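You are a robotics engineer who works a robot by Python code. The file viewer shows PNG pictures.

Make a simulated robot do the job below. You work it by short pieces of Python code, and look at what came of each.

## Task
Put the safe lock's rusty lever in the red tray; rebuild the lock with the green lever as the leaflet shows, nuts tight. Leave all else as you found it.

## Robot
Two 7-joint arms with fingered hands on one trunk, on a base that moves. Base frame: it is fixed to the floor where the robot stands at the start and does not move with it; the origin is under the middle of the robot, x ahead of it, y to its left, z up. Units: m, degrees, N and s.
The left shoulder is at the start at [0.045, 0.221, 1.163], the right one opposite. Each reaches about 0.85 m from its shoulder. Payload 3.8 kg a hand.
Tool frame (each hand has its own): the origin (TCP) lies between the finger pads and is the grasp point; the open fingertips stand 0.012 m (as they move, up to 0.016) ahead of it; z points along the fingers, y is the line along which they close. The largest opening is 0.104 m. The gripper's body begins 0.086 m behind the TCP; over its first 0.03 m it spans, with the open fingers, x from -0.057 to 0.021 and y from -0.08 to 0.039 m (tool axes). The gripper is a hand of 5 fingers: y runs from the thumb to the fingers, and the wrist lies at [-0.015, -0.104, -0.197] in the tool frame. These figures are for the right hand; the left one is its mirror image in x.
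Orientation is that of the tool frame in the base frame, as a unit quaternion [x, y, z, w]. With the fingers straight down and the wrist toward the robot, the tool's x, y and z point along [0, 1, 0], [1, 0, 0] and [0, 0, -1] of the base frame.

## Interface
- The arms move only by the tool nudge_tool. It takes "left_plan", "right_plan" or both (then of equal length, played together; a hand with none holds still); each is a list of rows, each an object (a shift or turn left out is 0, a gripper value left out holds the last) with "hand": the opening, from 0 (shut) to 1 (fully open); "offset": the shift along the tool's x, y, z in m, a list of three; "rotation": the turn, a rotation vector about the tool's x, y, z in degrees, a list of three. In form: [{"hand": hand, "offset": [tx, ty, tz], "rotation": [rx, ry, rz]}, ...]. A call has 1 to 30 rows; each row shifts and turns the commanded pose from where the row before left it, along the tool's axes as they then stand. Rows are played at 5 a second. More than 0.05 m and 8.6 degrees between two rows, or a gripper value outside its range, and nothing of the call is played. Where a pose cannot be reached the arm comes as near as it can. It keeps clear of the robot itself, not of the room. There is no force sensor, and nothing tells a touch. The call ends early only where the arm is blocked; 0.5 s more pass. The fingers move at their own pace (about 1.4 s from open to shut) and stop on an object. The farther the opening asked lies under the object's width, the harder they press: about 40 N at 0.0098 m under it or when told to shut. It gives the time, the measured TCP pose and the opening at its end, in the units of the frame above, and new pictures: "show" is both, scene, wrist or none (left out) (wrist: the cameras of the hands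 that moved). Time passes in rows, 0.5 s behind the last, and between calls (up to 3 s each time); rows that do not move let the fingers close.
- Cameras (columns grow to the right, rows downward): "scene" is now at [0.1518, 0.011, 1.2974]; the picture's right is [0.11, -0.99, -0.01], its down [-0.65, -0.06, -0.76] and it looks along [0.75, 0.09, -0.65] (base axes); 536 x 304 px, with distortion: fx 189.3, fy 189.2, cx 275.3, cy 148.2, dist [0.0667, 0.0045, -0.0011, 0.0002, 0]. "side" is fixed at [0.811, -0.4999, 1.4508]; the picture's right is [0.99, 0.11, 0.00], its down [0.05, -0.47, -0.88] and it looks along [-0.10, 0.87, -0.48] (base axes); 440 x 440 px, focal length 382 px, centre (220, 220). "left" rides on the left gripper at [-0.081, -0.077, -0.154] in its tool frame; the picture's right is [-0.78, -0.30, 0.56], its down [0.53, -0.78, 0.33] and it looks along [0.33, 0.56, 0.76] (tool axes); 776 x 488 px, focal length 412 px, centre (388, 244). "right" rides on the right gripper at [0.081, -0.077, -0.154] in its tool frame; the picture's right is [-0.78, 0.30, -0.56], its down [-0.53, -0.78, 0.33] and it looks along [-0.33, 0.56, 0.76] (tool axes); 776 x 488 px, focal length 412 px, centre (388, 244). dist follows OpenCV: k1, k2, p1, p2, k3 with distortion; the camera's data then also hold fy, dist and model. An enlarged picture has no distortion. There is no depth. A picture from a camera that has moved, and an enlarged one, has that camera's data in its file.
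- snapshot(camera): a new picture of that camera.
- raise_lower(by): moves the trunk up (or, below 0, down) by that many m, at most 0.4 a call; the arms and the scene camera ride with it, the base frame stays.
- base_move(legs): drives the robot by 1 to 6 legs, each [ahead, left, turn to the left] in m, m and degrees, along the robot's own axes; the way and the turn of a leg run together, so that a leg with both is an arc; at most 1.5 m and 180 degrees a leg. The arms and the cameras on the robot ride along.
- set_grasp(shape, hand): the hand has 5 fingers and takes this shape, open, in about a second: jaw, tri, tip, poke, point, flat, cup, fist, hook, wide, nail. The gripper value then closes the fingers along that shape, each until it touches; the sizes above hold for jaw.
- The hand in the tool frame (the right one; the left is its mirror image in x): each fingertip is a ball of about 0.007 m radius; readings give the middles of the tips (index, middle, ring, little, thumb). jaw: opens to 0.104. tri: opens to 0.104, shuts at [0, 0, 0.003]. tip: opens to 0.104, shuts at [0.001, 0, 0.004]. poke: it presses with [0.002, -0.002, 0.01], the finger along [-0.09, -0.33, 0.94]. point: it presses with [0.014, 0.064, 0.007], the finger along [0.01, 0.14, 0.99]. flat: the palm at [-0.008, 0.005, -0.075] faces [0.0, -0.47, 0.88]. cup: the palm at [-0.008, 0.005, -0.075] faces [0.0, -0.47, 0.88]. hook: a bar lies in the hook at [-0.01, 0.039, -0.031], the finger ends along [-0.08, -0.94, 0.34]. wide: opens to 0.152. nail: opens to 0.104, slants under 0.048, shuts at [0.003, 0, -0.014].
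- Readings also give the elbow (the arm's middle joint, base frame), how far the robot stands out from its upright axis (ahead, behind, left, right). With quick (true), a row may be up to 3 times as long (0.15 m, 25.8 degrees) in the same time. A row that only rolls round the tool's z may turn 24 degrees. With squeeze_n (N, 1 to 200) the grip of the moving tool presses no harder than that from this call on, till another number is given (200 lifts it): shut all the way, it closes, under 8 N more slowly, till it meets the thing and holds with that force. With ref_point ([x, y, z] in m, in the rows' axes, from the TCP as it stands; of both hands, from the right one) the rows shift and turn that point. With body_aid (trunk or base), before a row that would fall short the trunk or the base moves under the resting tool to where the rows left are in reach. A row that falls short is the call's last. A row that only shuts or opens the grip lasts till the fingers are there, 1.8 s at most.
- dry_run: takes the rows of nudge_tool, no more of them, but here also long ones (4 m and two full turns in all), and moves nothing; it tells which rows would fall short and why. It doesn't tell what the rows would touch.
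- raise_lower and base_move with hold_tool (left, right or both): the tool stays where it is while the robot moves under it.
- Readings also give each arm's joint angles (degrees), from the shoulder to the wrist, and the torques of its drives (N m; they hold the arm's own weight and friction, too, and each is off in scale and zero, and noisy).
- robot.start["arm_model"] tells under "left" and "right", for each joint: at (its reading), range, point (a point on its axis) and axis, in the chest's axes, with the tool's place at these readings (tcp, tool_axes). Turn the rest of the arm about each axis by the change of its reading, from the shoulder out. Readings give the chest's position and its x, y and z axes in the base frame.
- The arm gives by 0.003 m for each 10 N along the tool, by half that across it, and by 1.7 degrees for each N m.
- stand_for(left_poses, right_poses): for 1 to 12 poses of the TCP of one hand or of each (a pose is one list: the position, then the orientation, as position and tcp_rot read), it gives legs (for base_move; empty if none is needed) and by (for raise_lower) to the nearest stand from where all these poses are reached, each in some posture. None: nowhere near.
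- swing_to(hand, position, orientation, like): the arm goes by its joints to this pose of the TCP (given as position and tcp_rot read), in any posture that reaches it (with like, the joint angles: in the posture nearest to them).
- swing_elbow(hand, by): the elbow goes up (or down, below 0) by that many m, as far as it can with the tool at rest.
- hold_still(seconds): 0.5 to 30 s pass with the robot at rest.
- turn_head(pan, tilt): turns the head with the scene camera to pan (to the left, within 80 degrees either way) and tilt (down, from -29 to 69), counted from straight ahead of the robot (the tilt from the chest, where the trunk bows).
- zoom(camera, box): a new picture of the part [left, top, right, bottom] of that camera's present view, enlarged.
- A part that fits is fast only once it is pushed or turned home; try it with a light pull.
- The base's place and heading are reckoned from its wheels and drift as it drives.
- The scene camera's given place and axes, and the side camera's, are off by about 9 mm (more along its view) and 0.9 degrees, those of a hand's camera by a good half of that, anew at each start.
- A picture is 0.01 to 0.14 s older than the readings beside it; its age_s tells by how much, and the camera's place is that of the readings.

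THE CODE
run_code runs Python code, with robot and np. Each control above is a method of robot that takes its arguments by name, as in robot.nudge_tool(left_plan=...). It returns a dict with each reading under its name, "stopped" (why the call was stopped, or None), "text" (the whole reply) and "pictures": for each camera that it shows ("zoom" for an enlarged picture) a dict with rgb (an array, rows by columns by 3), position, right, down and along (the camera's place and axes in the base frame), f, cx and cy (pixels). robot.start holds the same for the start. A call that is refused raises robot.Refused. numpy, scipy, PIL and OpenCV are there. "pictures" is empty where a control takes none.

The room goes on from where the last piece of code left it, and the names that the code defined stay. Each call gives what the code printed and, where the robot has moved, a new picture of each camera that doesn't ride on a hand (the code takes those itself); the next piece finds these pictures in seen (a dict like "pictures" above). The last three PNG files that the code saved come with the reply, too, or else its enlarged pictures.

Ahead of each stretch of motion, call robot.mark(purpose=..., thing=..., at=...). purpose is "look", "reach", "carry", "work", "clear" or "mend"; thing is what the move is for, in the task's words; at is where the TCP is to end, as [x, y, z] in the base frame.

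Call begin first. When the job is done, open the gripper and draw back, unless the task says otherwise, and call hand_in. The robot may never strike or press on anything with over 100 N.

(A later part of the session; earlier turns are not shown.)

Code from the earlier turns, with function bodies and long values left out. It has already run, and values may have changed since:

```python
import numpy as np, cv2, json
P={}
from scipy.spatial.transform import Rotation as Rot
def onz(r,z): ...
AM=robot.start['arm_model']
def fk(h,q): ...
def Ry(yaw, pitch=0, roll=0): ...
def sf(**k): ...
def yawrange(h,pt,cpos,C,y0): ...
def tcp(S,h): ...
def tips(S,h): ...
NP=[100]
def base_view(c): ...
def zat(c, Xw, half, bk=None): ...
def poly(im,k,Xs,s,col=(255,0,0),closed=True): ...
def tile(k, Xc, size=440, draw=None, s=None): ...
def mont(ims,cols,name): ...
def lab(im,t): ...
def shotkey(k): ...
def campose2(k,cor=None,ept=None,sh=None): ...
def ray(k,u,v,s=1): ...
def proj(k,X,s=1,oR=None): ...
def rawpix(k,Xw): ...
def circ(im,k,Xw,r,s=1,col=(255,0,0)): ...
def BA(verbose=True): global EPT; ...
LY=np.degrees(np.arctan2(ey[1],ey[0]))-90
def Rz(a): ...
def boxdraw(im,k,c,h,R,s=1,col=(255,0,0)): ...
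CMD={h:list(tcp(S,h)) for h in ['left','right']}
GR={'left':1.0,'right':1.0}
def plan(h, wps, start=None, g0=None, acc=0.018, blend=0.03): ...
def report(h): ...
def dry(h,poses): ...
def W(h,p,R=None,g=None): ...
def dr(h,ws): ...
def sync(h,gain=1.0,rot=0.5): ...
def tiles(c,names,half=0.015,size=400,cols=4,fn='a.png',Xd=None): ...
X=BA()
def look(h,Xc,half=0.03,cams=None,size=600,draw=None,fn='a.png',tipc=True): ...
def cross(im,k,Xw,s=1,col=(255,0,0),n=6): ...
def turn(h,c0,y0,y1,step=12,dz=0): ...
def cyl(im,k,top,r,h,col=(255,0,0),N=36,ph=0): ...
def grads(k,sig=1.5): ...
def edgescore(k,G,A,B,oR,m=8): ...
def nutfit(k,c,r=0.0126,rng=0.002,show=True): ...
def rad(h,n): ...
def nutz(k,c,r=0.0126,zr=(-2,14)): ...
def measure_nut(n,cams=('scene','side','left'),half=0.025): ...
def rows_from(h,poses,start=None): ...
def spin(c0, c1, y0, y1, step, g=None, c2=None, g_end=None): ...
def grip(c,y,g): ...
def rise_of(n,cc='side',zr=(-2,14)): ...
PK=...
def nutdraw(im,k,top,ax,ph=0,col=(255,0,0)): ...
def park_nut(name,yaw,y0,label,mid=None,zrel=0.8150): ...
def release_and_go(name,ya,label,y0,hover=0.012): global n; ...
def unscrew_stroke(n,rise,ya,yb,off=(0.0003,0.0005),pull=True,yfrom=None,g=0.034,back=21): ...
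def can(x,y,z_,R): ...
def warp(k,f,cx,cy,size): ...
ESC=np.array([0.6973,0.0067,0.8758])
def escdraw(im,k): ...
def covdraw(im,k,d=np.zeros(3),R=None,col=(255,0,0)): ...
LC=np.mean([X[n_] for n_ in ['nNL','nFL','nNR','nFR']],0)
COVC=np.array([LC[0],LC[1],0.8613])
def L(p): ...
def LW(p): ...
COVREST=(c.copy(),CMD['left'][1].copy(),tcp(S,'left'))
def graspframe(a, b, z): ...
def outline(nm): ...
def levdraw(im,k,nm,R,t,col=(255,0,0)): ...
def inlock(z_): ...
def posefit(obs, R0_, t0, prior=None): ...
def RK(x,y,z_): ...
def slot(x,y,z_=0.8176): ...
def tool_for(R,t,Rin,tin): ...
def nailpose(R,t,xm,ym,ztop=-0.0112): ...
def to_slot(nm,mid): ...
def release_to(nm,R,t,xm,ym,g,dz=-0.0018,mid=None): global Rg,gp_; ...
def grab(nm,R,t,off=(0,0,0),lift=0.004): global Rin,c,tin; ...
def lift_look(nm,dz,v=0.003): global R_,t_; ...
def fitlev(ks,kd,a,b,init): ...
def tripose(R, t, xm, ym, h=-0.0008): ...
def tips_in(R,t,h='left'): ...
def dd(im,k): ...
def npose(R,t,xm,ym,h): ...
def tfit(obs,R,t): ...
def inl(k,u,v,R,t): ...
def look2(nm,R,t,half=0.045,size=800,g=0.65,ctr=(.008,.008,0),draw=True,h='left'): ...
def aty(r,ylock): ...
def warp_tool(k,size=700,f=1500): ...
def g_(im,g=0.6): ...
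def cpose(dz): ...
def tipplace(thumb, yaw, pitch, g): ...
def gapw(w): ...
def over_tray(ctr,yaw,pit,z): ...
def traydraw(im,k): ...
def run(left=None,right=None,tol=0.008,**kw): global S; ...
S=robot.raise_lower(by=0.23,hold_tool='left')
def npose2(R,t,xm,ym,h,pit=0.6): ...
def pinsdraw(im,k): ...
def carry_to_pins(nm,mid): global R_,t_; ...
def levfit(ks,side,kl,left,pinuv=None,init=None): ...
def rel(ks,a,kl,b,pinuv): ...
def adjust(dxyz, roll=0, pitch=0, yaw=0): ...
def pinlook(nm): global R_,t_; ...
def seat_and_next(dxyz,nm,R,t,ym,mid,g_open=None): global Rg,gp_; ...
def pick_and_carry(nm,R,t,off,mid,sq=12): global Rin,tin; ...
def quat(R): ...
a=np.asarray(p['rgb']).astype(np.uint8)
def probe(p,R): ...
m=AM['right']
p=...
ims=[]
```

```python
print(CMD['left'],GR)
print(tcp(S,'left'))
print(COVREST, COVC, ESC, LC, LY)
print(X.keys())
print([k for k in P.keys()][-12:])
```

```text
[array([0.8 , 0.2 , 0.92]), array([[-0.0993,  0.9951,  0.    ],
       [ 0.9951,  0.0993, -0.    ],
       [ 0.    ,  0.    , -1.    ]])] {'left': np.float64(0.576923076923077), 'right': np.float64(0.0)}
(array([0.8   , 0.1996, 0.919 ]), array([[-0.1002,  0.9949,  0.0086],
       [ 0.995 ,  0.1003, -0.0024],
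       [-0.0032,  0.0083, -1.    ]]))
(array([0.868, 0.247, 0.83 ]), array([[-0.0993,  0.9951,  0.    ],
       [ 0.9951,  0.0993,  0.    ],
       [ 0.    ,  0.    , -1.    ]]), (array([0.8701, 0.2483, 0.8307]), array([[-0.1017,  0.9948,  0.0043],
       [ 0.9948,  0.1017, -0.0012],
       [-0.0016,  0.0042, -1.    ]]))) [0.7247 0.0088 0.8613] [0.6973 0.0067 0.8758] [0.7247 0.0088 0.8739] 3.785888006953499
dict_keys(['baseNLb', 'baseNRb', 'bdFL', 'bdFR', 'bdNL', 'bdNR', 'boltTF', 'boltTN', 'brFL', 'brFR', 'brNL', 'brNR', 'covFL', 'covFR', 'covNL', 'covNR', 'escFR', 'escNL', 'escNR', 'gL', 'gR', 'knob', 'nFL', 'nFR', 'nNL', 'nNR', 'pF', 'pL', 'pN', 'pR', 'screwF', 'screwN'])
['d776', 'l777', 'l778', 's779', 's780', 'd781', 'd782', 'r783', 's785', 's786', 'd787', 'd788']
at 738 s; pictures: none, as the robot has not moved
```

```python
import dis
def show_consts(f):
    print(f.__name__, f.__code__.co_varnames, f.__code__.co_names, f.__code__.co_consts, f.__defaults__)
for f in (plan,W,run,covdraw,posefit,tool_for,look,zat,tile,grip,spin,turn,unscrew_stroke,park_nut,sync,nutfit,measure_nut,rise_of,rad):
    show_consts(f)
ims=[]
for cam in ('scene','side'):
    k=zat(cam,np.array([0.894,0.25,0.8176]),0.11)
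    im=tile(k,None,900)
    ims.append(im); print(k)
mont(ims,2,'a.png')
```

```text
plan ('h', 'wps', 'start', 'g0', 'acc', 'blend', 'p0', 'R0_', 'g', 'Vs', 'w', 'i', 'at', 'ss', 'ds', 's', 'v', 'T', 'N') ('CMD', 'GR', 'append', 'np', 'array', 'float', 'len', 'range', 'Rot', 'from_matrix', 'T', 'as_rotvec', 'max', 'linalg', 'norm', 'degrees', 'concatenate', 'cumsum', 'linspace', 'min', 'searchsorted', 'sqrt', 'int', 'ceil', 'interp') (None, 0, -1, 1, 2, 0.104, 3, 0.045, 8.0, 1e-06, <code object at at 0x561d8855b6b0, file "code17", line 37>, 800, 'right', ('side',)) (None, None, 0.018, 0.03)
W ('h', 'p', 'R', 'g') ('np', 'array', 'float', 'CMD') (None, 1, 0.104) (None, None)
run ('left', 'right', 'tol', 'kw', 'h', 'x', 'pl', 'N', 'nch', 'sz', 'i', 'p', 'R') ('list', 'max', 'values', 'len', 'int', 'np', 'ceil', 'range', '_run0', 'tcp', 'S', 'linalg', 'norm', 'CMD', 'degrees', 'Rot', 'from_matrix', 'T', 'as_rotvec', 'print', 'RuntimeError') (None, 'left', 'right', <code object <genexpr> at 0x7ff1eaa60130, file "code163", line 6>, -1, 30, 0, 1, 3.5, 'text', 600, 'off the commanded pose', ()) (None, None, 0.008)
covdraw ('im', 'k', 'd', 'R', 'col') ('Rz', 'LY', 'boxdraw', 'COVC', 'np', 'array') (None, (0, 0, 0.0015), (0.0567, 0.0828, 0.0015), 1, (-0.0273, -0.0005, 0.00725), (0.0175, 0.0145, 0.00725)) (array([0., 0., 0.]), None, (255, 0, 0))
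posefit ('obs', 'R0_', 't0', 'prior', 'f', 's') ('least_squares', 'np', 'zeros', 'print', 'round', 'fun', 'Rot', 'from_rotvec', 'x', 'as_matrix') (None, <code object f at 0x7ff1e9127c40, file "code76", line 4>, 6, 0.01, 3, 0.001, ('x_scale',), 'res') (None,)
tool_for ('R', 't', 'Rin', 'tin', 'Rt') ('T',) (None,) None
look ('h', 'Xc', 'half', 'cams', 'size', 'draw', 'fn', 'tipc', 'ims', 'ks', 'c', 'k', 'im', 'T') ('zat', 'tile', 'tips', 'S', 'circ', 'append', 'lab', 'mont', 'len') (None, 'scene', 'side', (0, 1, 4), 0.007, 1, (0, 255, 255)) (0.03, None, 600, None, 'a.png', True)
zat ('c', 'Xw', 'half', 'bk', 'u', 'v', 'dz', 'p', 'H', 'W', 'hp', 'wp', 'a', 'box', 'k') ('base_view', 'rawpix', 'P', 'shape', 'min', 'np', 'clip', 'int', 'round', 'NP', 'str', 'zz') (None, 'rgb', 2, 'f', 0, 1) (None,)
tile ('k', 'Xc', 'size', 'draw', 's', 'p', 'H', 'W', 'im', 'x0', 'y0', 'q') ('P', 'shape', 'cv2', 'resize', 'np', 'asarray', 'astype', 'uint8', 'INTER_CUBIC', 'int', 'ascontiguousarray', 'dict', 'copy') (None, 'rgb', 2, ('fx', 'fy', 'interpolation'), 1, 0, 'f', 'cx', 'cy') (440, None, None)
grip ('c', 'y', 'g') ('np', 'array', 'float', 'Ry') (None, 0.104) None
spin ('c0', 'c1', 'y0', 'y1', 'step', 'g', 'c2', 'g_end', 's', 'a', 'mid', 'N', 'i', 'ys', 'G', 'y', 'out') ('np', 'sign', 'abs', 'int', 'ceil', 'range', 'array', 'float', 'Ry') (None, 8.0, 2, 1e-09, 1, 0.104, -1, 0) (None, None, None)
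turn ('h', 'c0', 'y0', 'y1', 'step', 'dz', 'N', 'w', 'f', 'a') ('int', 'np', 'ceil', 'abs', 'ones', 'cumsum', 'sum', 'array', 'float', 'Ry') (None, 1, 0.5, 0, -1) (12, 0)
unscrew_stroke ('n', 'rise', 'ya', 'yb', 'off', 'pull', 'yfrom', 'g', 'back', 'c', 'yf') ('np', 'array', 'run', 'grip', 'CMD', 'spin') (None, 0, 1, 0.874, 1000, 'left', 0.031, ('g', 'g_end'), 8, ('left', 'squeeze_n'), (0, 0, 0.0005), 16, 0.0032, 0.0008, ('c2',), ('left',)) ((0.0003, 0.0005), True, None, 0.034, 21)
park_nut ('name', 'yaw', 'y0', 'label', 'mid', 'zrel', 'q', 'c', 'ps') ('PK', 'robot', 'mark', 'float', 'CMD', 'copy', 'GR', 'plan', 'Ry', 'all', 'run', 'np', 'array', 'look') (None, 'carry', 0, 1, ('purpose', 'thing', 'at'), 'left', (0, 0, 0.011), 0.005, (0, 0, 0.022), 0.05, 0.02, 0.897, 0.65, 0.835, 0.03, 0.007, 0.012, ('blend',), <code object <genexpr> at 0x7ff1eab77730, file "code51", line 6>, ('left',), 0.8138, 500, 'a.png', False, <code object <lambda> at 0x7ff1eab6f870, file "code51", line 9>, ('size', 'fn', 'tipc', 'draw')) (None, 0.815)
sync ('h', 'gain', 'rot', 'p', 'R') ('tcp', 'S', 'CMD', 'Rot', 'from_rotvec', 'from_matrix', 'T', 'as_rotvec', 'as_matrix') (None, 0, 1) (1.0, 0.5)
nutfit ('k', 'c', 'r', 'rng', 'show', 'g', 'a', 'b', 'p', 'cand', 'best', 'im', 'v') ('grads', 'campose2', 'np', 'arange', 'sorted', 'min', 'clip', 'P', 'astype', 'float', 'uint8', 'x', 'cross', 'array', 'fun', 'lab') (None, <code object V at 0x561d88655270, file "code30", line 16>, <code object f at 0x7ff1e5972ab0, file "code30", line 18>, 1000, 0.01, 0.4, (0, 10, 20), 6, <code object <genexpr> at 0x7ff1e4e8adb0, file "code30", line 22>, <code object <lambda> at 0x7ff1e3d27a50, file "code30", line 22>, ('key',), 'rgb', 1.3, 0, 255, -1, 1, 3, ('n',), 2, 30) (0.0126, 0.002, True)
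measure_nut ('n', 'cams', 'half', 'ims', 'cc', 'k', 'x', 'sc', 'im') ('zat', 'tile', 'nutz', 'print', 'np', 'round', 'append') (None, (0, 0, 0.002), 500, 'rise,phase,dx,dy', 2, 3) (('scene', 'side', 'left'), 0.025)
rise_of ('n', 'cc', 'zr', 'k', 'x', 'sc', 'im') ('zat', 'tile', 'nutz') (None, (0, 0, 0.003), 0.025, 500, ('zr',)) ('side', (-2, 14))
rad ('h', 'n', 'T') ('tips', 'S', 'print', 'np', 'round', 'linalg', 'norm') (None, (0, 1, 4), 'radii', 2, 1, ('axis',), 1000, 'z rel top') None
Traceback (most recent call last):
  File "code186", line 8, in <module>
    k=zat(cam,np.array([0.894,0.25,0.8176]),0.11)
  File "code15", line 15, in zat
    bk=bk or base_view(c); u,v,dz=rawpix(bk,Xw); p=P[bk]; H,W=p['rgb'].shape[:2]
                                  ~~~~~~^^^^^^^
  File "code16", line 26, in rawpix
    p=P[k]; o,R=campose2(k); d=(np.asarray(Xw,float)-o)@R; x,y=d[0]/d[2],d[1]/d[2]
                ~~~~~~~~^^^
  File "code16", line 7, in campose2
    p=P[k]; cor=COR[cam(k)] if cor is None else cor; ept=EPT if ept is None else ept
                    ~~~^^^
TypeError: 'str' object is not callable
at 740 s; pictures: none, as the robot has not moved
```

```python
def cam(k): return {'s':'scene','d':'side','l':'left','r':'right'}[k[0]]
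ims=[];KS=[]
for cc in ('scene','side'):
    k=zat(cc,np.array([0.894,0.25,0.8176]),0.11)
    im=tile(k,None,900)
    ims.append(im); KS.append(k)
print(KS,[type(i) for i in ims])
```

```text
['s791', 'd793'] [<class 'numpy.ndarray'>, <class 'numpy.ndarray'>]
at 742 s; pictures: 1234_zoom.png, 1236_zoom.png
```

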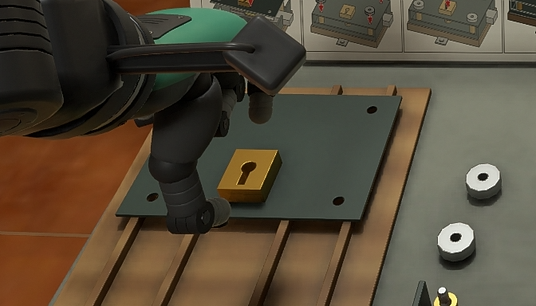

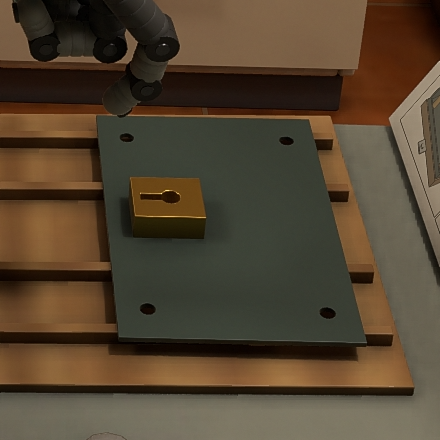

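```python
print(P['s786']['rgb'].shape,P['d788']['rgb'].shape)
H={'NL':np.array([-0.042,0.064,0]),'FL':np.array([0.042,0.064,0]),'NR':np.array([-0.042,-0.064,0]),'FR':np.array([0.042,-0.064,0])}
obs=[(H['FR'],'s786',793,307),(H['NR'],'s786',684,606),(H['NL'],'s786',71,594),(H['NL'],'d788',239,265),(H['FL'],'d788',599,271),(H['NR'],'d788',286,650),(H['FR'],'d788',692,659)]
for n,(m,k,u,v) in zip(['FR','NR','NL','NL','FL','NR','FR'],obs):
    print(n,k,onz(ray(k,u,v),0.8176))
r=posefit(obs,Rz(5.7),np.array([0.894,0.25,0.8176]))
print(r)
Rc,tc=r[0],r[1]
print(Rot.from_matrix(Rc).as_euler('xyz',degrees=True))
print(tc+Rc@np.array([-0.0273,-0.0005,0.0145]))
```

```text
(900, 900, 3) (900, 900, 3)
FR s786 [0.9414 0.1899 0.8176]
NR s786 [0.8577 0.1834 0.8176]
NL s786 [0.8476 0.3111 0.8176]
NL d788 [0.8469 0.3106 0.8176]
FL d788 [0.9308 0.3174 0.8176]
NR d788 [0.8568 0.1834 0.8176]
FR d788 [0.9408 0.1899 0.8176]
res [ 1.  1.  0.  1.  1.  1.  0. -1.  0. -0.  1. -1.  0. -1.]
(array([[ 0.997 , -0.0775,  0.0018],
       [ 0.0775,  0.997 ,  0.0025],
       [-0.002 , -0.0023,  1.    ]]), array([0.8938, 0.2499, 0.8181]))
[-0.1334  0.1133  4.4471]
[0.8667 0.2473 0.8327]
at 742 s; pictures: none, as the robot has not moved
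```

```python
Rcov,tcov=Rc,tc
EC=tcov+Rcov@np.array([-0.0273,-0.0005,0.0145])
tg=np.array([EC[0],EC[1]-0.0018,0.8302])
robot.mark(purpose='reach',thing='lock cover',at=[float(x) for x in tg])
S=robot.set_grasp(shape='tri',hand='left'); GR['left']=1.0
Rg=Ry(4.45)
run(left=plan('left',[(tg+[0,0,0.035],Rg,0.052,0.03),(tg,Rg,0.048,0.012)],blend=0.015))
report('left')
T=tips(S,'left'); print(np.round(T,4)); print('rel esc',np.round((T-EC)@Rcov*1000,1))
look('left',EC,half=0.05,cams=('scene','side','left'),size=600)
```

```text
left t=745.5 cmd=[0.8667 0.2455 0.8302] err_mm=[ 0.2  0.6 -1.6] err_deg=[-0.16 -0.17 -0.15] w=0.0467 q=[76.9, 62.6, -105.8, 88.8, 44.9, -33.6, 60.7] tq=[13.83, 2.94, 8.62, -0.55, -0.37, 0.43, 0.19] stopped=None
left t=745.5 cmd=[0.8667 0.2455 0.8302] err_mm=[ 0.2  0.6 -1.6] err_deg=[-0.16 -0.17 -0.15] w=0.0467 q=[76.9, 62.6, -105.8, 88.8, 44.9, -33.6, 60.7] tq=[13.83, 2.94, 8.62, -0.55, -0.37, 0.43, 0.19] stopped=None
[[0.8989 0.2394 0.8245]
 [0.8971 0.2576 0.8252]
 [0.8578 0.2702 0.8845]
 [0.8559 0.2823 0.8907]
 [0.8354 0.243  0.8257]]
rel esc [[ 31.5 -10.4  -8.2]
 [ 31.2   7.9  -7.5]
 [ -7.2  23.3  51.8]
 [ -8.2  35.5  58. ]
 [-31.5  -1.9  -7.1]]
at 746 s; pictures: scene, side, a.png
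```

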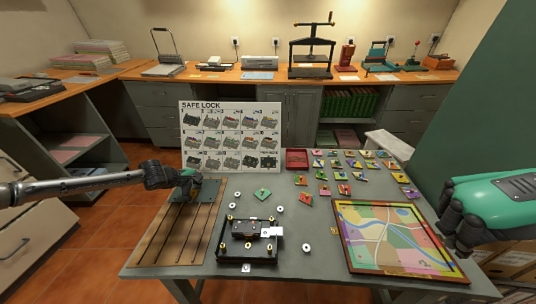

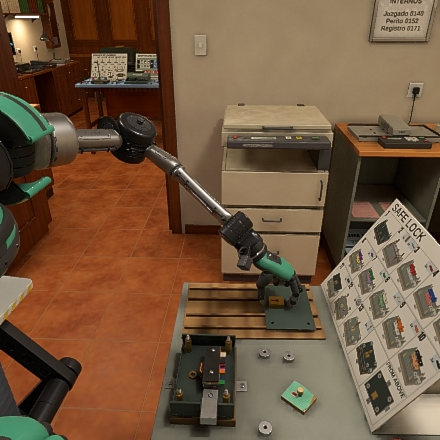

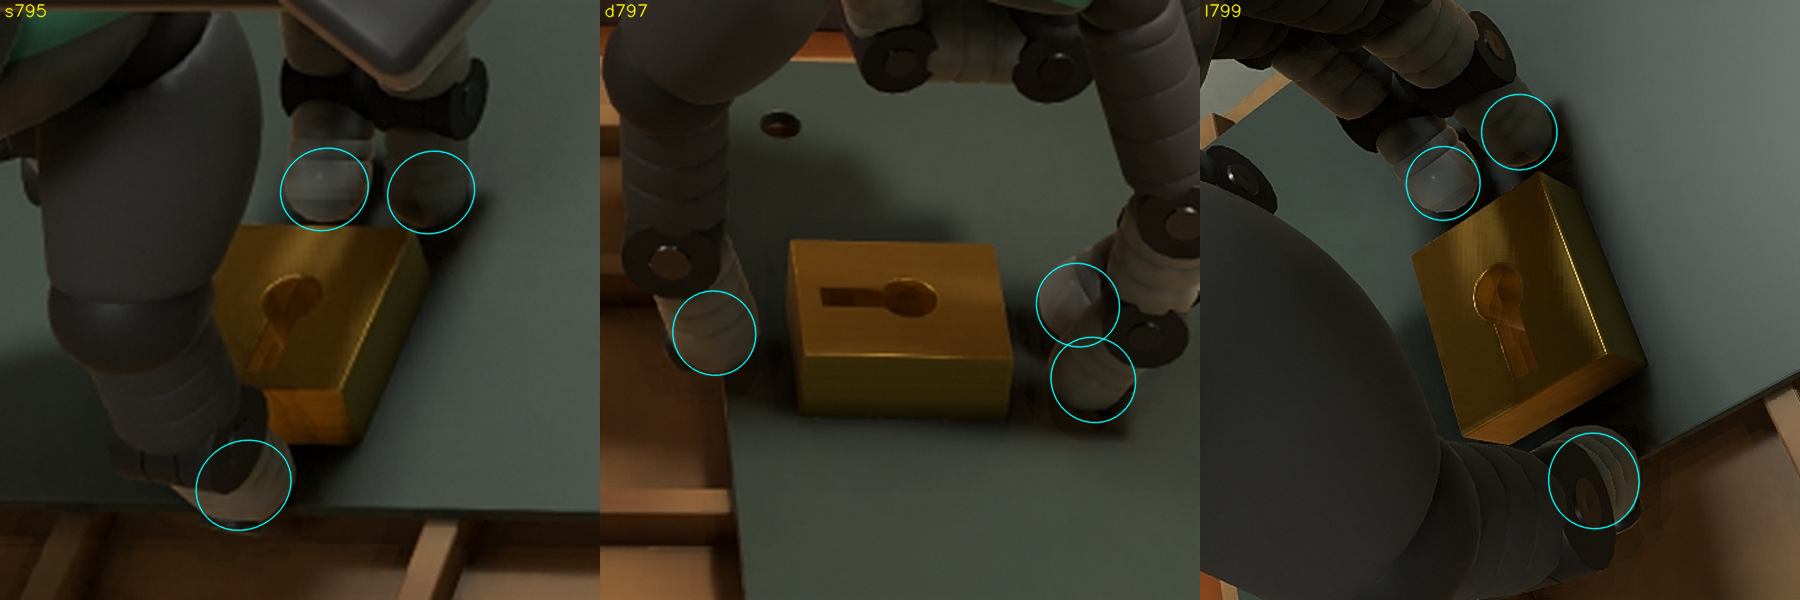

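```python
tg2=tg+np.array([0,0.0006,0.0008])
run(left=[W('left',tg2,Rg,0.040)]+[W('left',tg2,Rg,0.0)],squeeze_n=18)
T=tips(S,'left'); print('rel esc',np.round((T-EC)@Rcov*1000,1)[[0,1,4]])
pG,RG=tcp(S,'left')
tb=np.array([ESC[0],ESC[1]-0.0012,0.893])
robot.mark(purpose='carry',thing='lock cover',at=[float(ESC[0]),float(ESC[1]),0.874])
Rb=Ry(LY,1.5)
run(left=plan('left',[(tg2+[0,0,0.012],Rg,0.0,0.006),(np.array([tg2[0]-0.02,tg2[1]-0.03,0.905]),Ry(4.3,1.0),0.0,0.03),(tb+[0.004,0.01,0.012],Rb,0.0,0.035),(tb,Rb,0.0,0.008)],blend=0.02))
CT=COVC+np.array([0,0,0.893-0.8738])
ims=[];KS=[]
for cc in ('scene','side'):
    k=zat(cc,CT,0.105); im=tile(k,None,900); KS.append(k); covdraw(im,k,CT-COVC); ims.append(lab(im,k) if lab(im,k) is not None else im)
mont(ims,2,'a.png'); print(KS)
```

```text
left t=749.4 cmd=[0.8667 0.2461 0.831 ] err_mm=[-0.4  1.5 -0.9] err_deg=[-0.16 -0.17 -0.15] w=0.031 q=[77.0, 62.7, -105.8, 88.9, 45.0, -33.7, 60.7] tq=[13.98, 2.33, 9.56, -0.67, -0.55, 0.52, 0.22] stopped=None
rel esc [[ 22.7  -8.5  -6.4]
 [ 22.9   8.5  -5.2]
 [-20.9   0.4  -4.2]]
left t=752.9 cmd=[0.6973 0.0055 0.893 ] err_mm=[ 0.3  0.6 -1.3] err_deg=[-0.06  0.04  0.51] w=0.0311 q=[74.8, 50.4, -105.4, 132.5, 22.0, -80.9, 99.2] tq=[13.0, 1.34, 9.76, 3.27, -1.57, 0.02, 0.18] stopped=None
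['s801', 'd803']
at 753 s; pictures: scene, side, a.png
```

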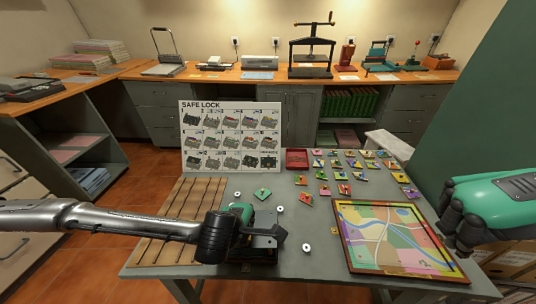

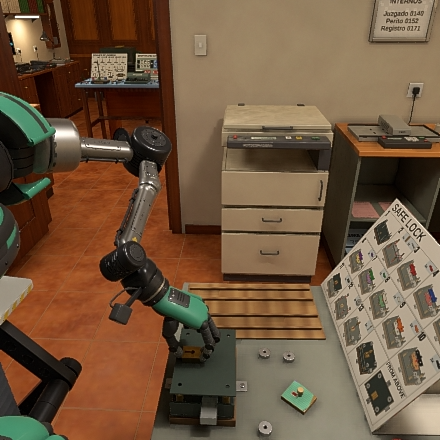

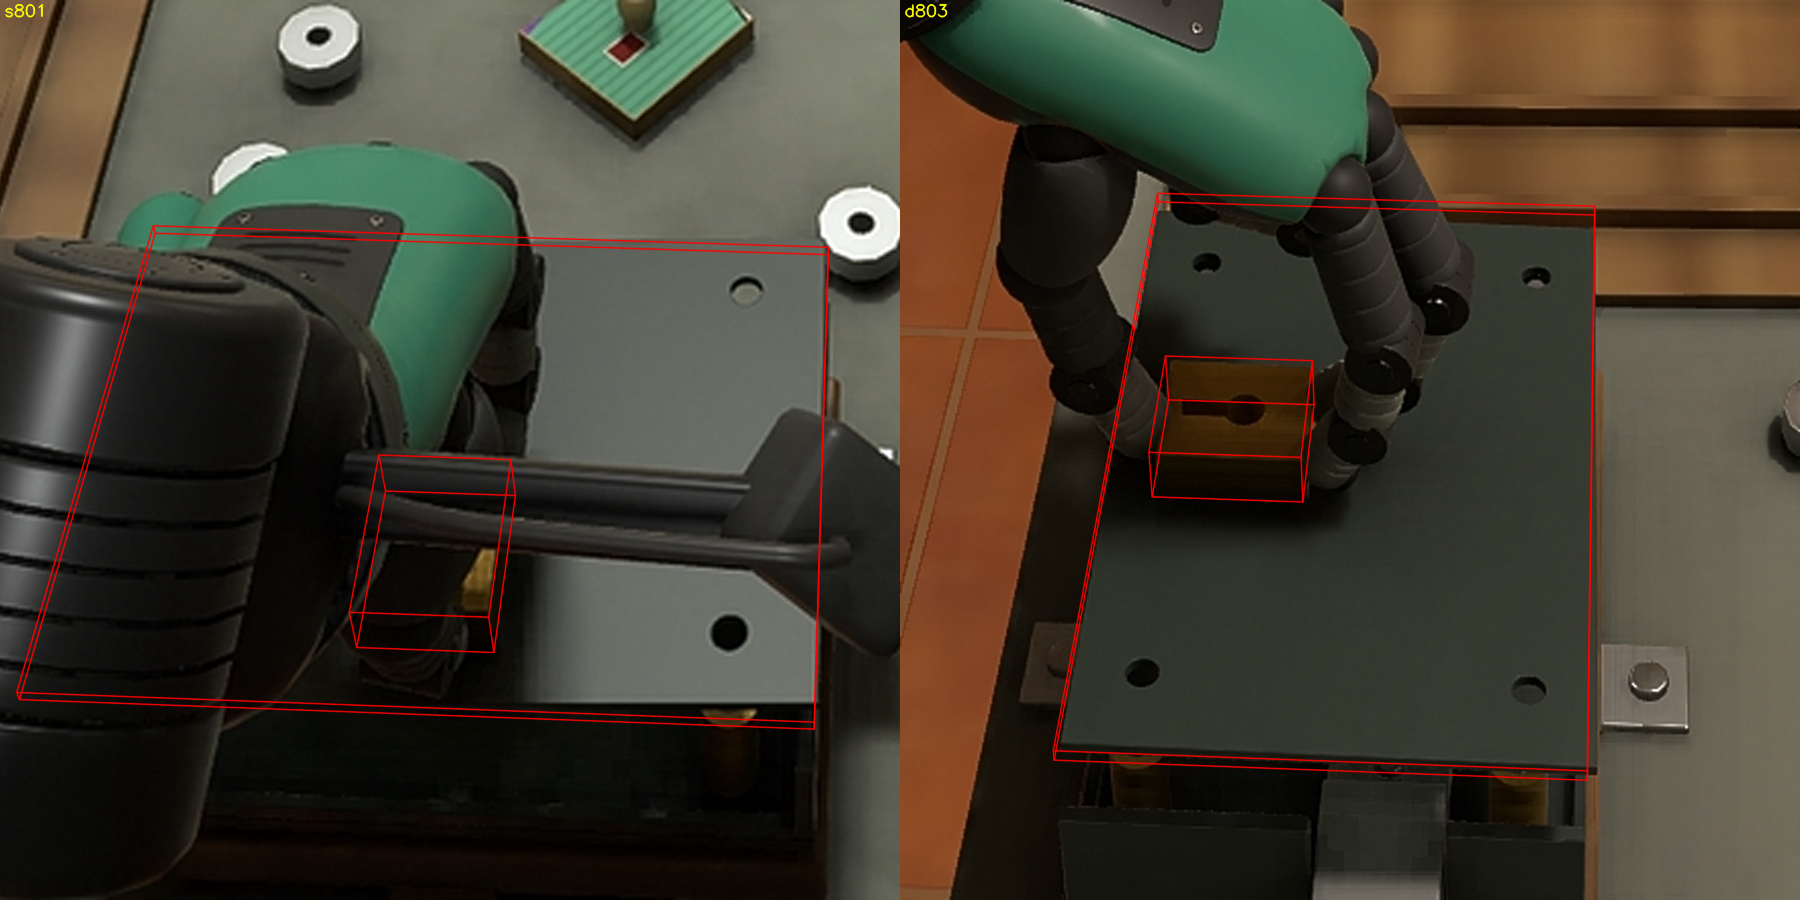

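```python
obs=[(H['FR'],'s801',746,291),(H['NR'],'s801',729,633),(H['NL'],'d803',307,263),(H['FL'],'d803',636,277),(H['NR'],'d803',242,672),(H['FR'],'d803',629,689)]
Rc,tc=posefit(obs,Rz(LY),CT)
def covrep(Rc,tc):
    print('euler lock',np.round(Rot.from_matrix(Rz(LY).T@Rc).as_euler('xyz',degrees=True),2),'centre',np.round((tc-COVC)@Rz(LY)*1000,1))
    for n in H: print(n,np.round((tc+Rc@H[n]-np.array([*X['n'+n][:2],0.8709]))@Rz(LY)*1000,1))
covrep(Rc,tc)
print({n:np.round(X['n'+n],4) for n in H})
k=base_view('left'); im=tile(k,None,1200); 
for n in H: cross(im,k,tc+Rc@H[n])
mont([im],1,'a.png'); print(k,im.shape)
```

```text
res [-0. -1. -0. -0. -1.  0.  0.  0. -0.  0. -0.  0.]
euler lock [-3.15  1.52  0.63] centre [ 1.1  0.  16.8]
NL [ 0.2 -0.5  4.8]
FL [0.2 0.5 2.6]
NR [ 1.9 -0.5 11.8]
FR [2.1 0.6 9.6]
{'NL': array([0.6787, 0.0699, 0.8739]), 'FL': array([0.7625, 0.0754, 0.8739]), 'NR': array([ 0.687 , -0.0576,  0.8739]), 'FR': array([ 0.7706, -0.0523,  0.8739])}
l804 (1200, 1200, 3)
at 755 s; pictures: a.png
```

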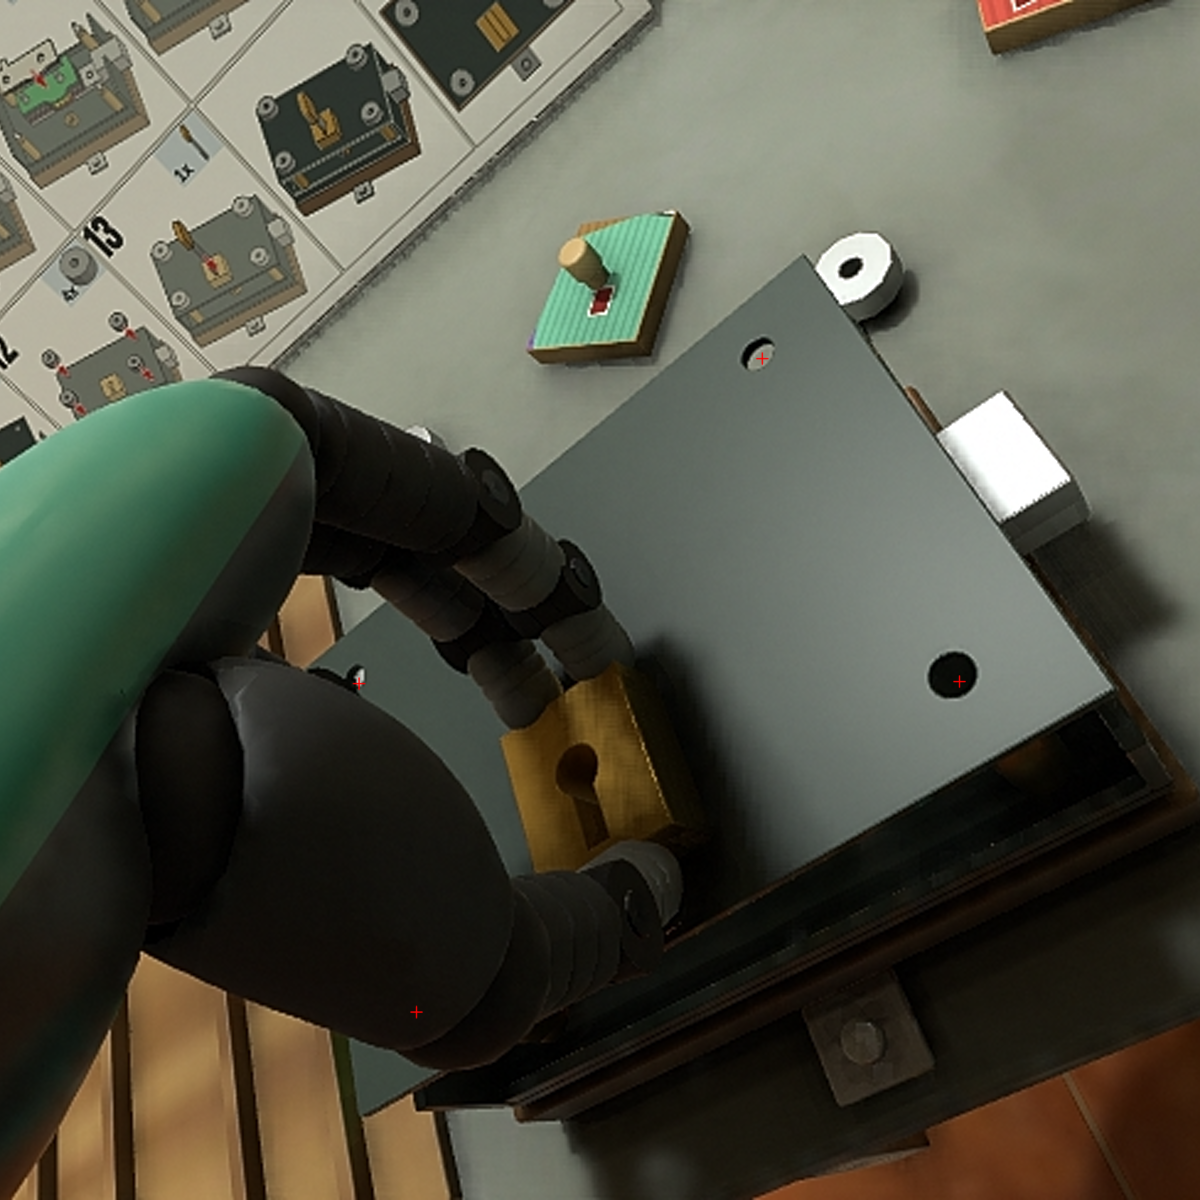

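```python
def move_obj(Rc,tc,Rt,tt,h='left'):
    dR=Rt@Rc.T; p,R=CMD[h]
    return tt+dR@(p-tc), dR@R
p1,R1=move_obj(Rc,tc,Rz(LY),COVC+[0,0,0.0136])
print(p1,np.round(Rot.from_matrix(R1@Ry(LY).T).as_rotvec(degrees=True),2))
p0,R0_=CMD['left']
def interp(p0,Ra,p1,Rb,f):
    return p0+(p1-p0)*f, Ra@Rot.from_rotvec(Rot.from_matrix(Ra.T@Rb).as_rotvec()*f).as_matrix()
rows=[W('left',*interp(p0,R0_,p1,R1,f),0.0) for f in (0.35,0.7,1.0)]
rows+=[W('left',p1-[0,0,z],R1,0.0) for z in (0.0005,0.002,0.004)]
run(left=rows)
CT=COVC+np.array([0,0,0.0096])
ims=[];KS=[]
for cc in ('scene','side'):
    k=zat(cc,CT,0.105); im=tile(k,None,900); KS.append(k); lab(im,k); ims.append(im)
mont(ims,2,'a.png'); print(KS)
```

```text
[0.6958 0.0049 0.8889] [ 3.34 -2.79 -0.71]
left t=759.3 cmd=[0.6958 0.0049 0.8849] err_mm=[-1.7  1.3 -1.9] err_deg=[-0.17 -0.2   0.49] w=0.031 q=[73.8, 48.0, -106.8, 131.8, 18.8, -84.2, 99.2] tq=[13.29, 1.55, 9.64, 3.97, -1.5, -0.22, 0.22] stopped=None
['s806', 'd808']
at 760 s; pictures: scene, side, a.png
```

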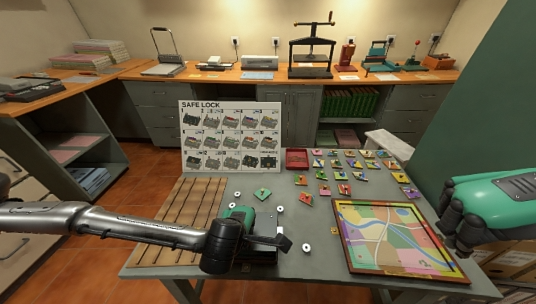

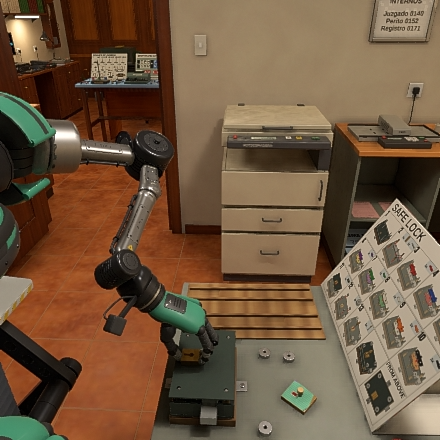

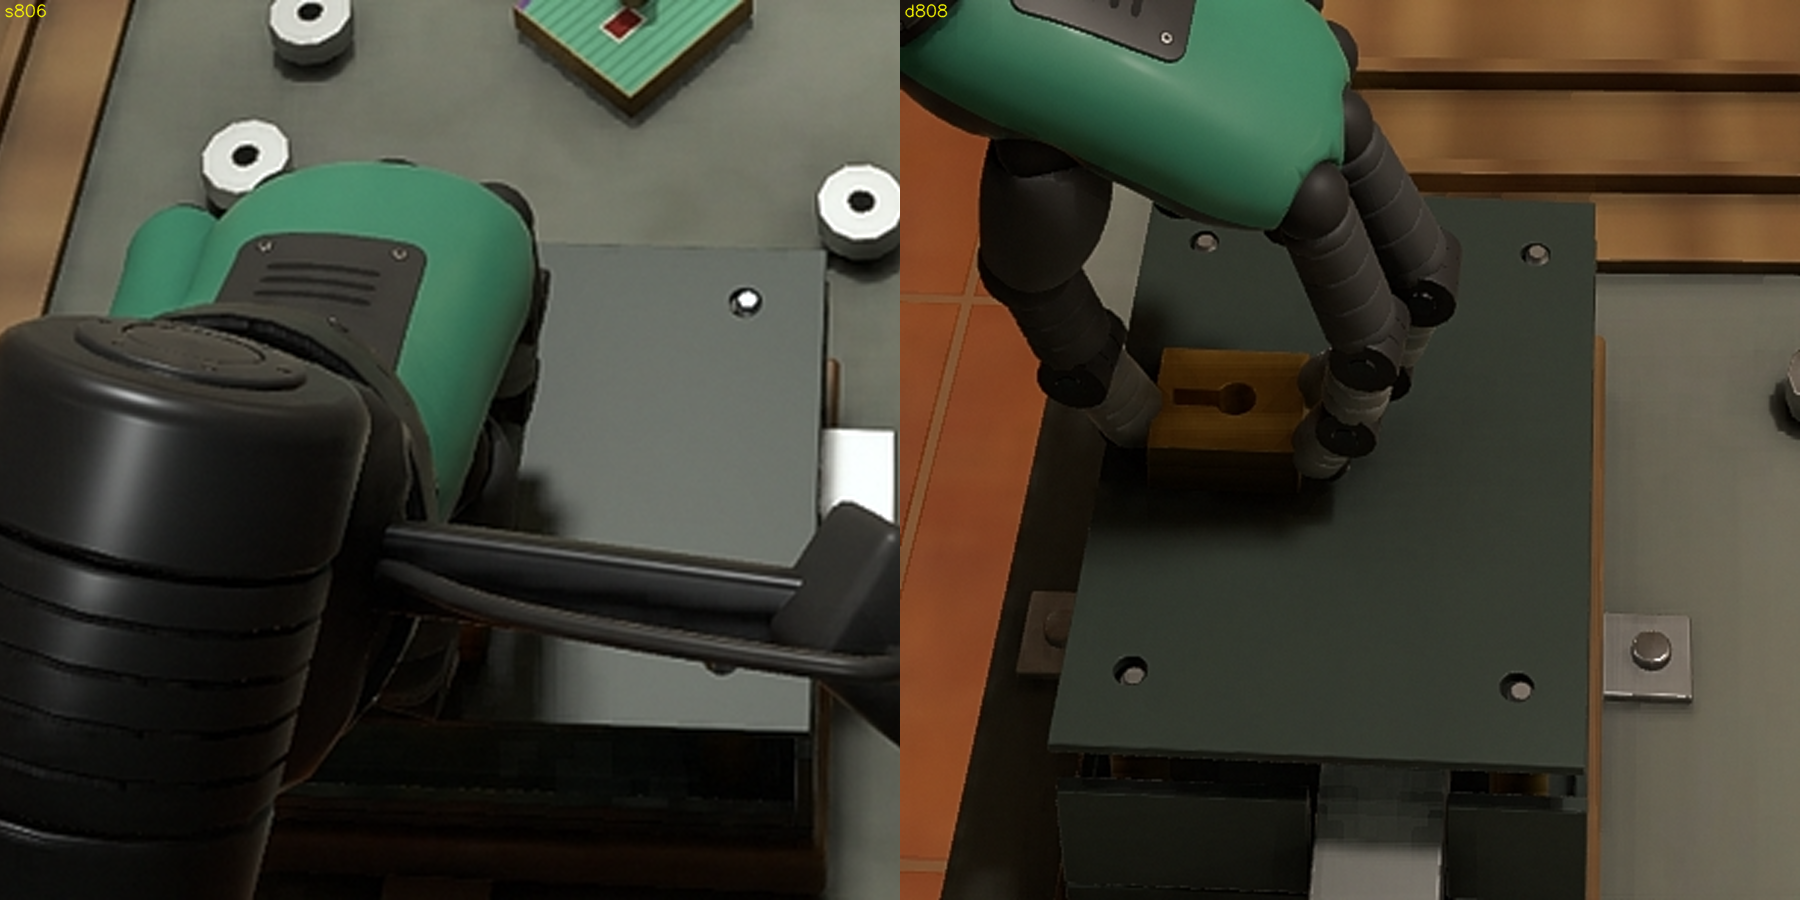

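```python
p1,R1=CMD['left']; p1=p1.copy()
rows=[W('left',p1+[0.0007*min(1,z/0.004),0,-z],R1,0.0) for z in (0.0015,0.004,0.007,0.009,0.0102)]
run(left=rows)
ims=[];KS=[]
for cc in ('scene','side'):
    k=zat(cc,COVC,0.105); im=tile(k,None,900); KS.append(k); covdraw(im,k); lab(im,k); ims.append(im)
mont(ims,2,'a.png'); print(KS)
```

```text
left t=762.9 cmd=[0.6965 0.0049 0.8747] err_mm=[0.7 0.6 1.3] err_deg=[-0.09 -0.28  0.49] w=0.0313 q=[72.9, 47.5, -107.1, 130.5, 17.7, -83.3, 99.4] tq=[10.72, 1.04, 7.48, 2.28, -0.96, 0.03, 0.23] stopped=None
['s810', 'd812']
at 763 s; pictures: scene, side, a.png
```

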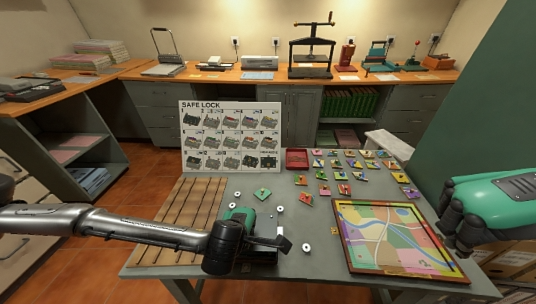

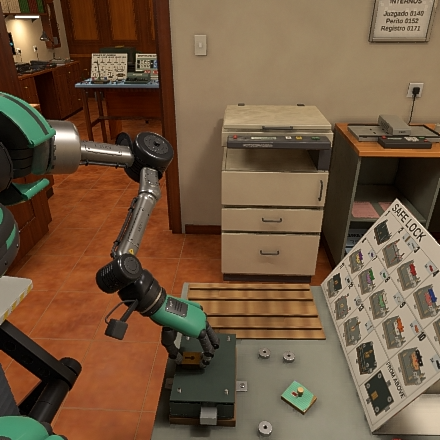

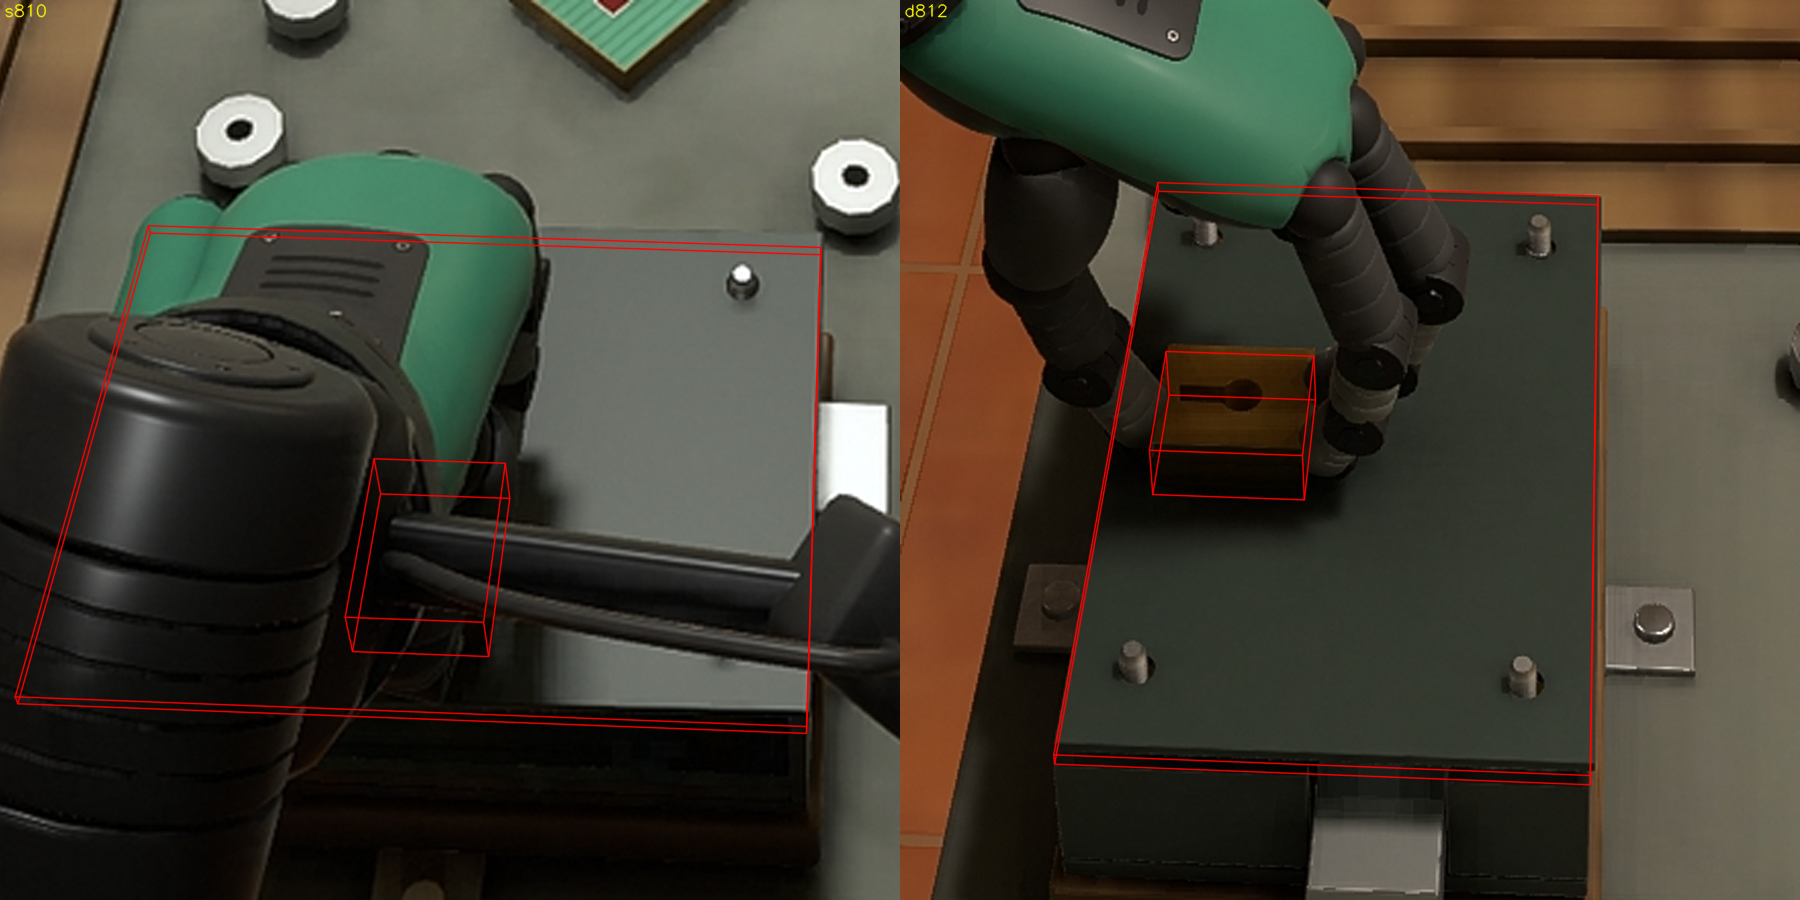

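```python
Cn={'NL':np.array([-0.0567,0.0828,0]),'FL':np.array([0.0567,0.0828,0]),'NR':np.array([-0.0567,-0.0828,0]),'FR':np.array([0.0567,-0.0828,0])}
ims=[]
for cc,n in (('side','NR'),('side','FR'),('side','FL'),('scene','FR'),('scene','NR'),('left','FR')):
    Xc=COVC+Rz(LY)@(Cn[n]*0.88)
    k=zat(cc,Xc,0.025); im=tile(k,None,600); im=g_(im,0.7); covdraw(im,k); lab(im,k+n); ims.append(im)
mont(ims,3,'a.png')
for n in ('covNL','covFL','covNR','covFR'): print(n,np.round((X[n]-COVC)@Rz(LY)*1000,1))
```

```text
covNL [-56.8  82.6  -0. ]
covFL [57.  82.5 -0. ]
covNR [-56.8 -82.5   0. ]
covFR [ 56.7 -83.    0. ]
at 766 s; pictures: a.png
```

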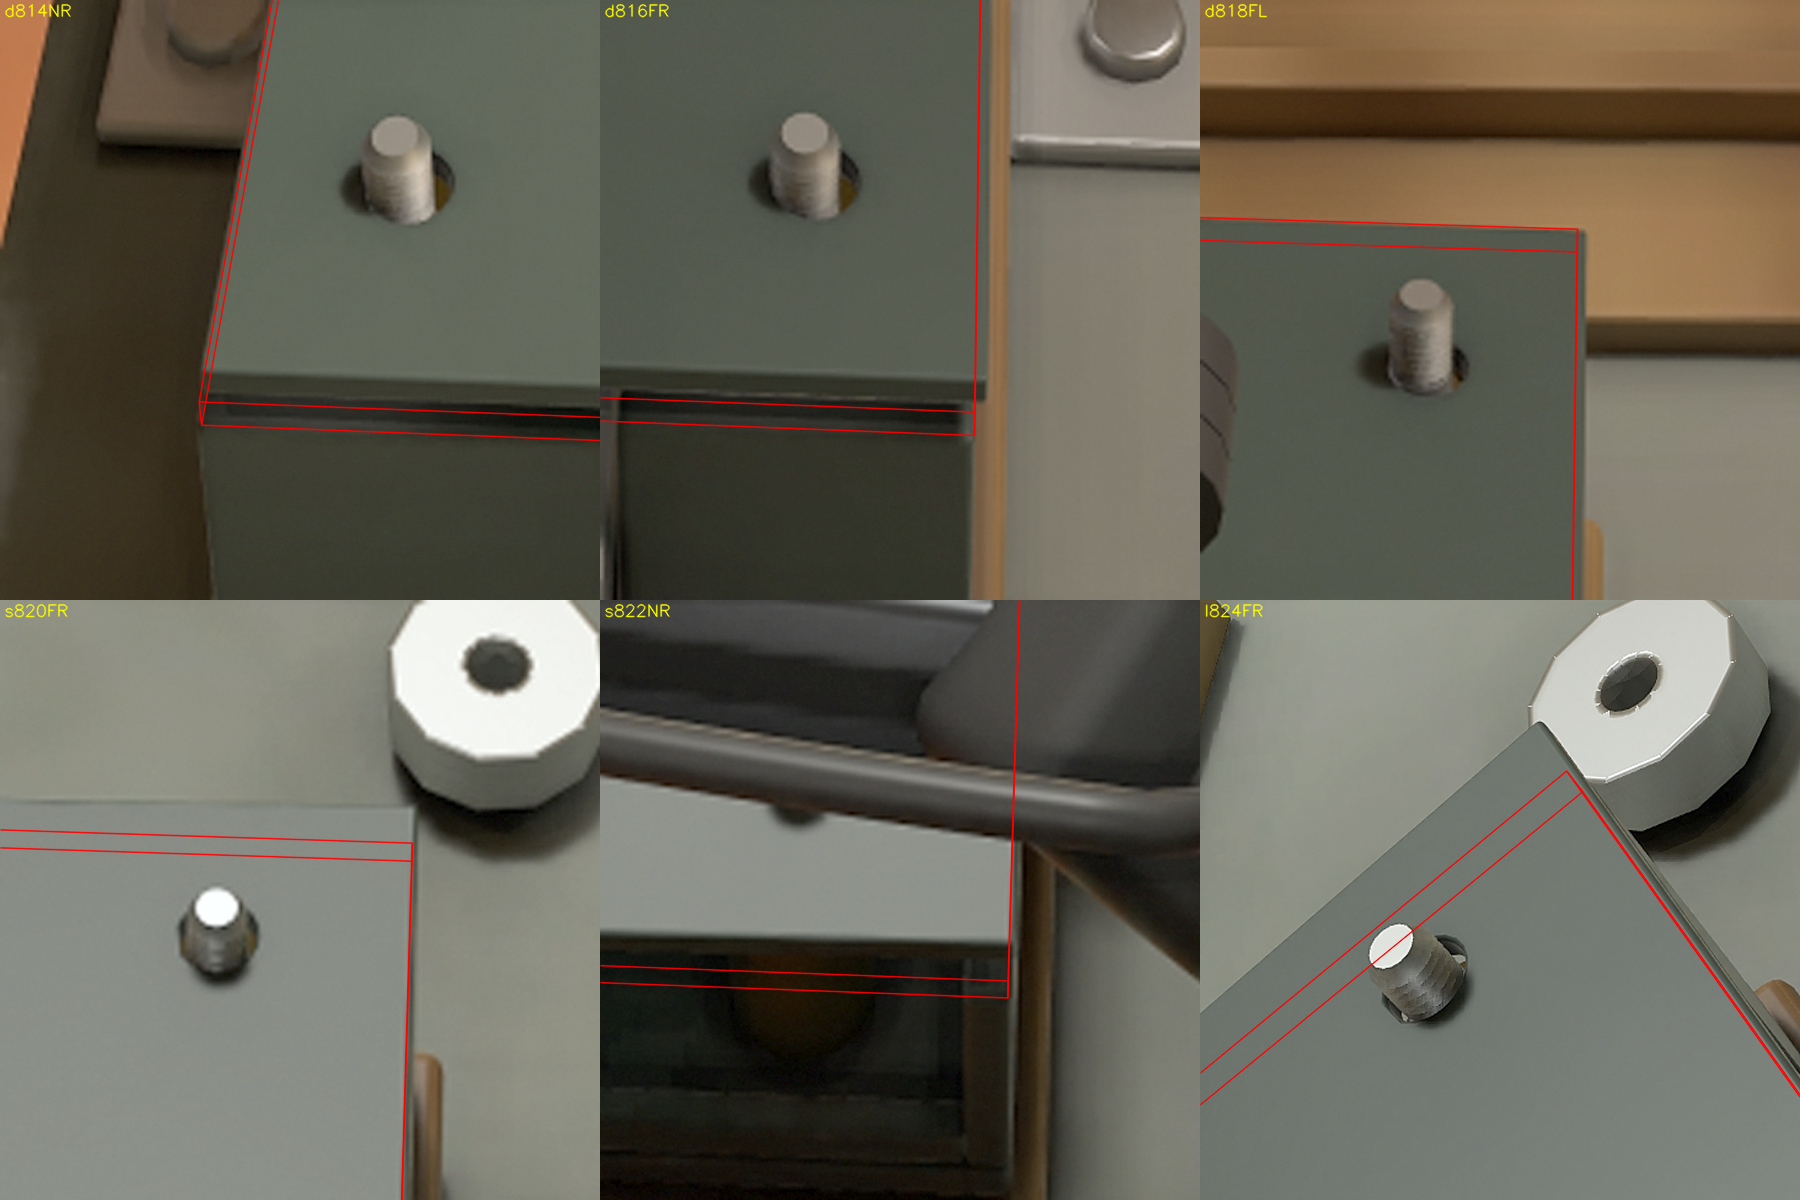

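```python
p0,Ra=CMD['left']; p0=p0.copy(); Ra=Ra.copy()
dR=Rz(LY)@Rot.from_euler('x',1.3,degrees=True).as_matrix()@Rz(LY).T
p1=p0+np.array([-0.0009,0.0,-0.0008]); R1=dR@Ra
rows=[W('left',*interp(p0,Ra,p1,R1,f),0.0) for f in (0.5,1.0)]
run(left=rows+[W('left',p1,R1,0.046)])
ims=[]
for cc,n in (('side','NR'),('side','FR'),('side','FL'),('scene','FR'),('scene','NR'),('left','FR')):
    Xc=COVC+Rz(LY)@(Cn[n]*0.88)
    k=zat(cc,Xc,0.025); im=tile(k,None,600); im=g_(im,0.7); covdraw(im,k); lab(im,k+n); ims.append(im)
mont(ims,3,'a.png')
```

```text
left t=769.8 cmd=[0.6956 0.0049 0.8739] err_mm=[-0.4 -0.9 -0.4] err_deg=[-0.32 -0.25  0.19] w=0.0466 q=[73.4, 46.2, -108.3, 129.7, 17.9, -84.1, 99.5] tq=[11.5, 1.28, 7.5, 2.95, -0.92, -0.1, 0.18] stopped=None
at 771 s; pictures: scene, side, a.png
```

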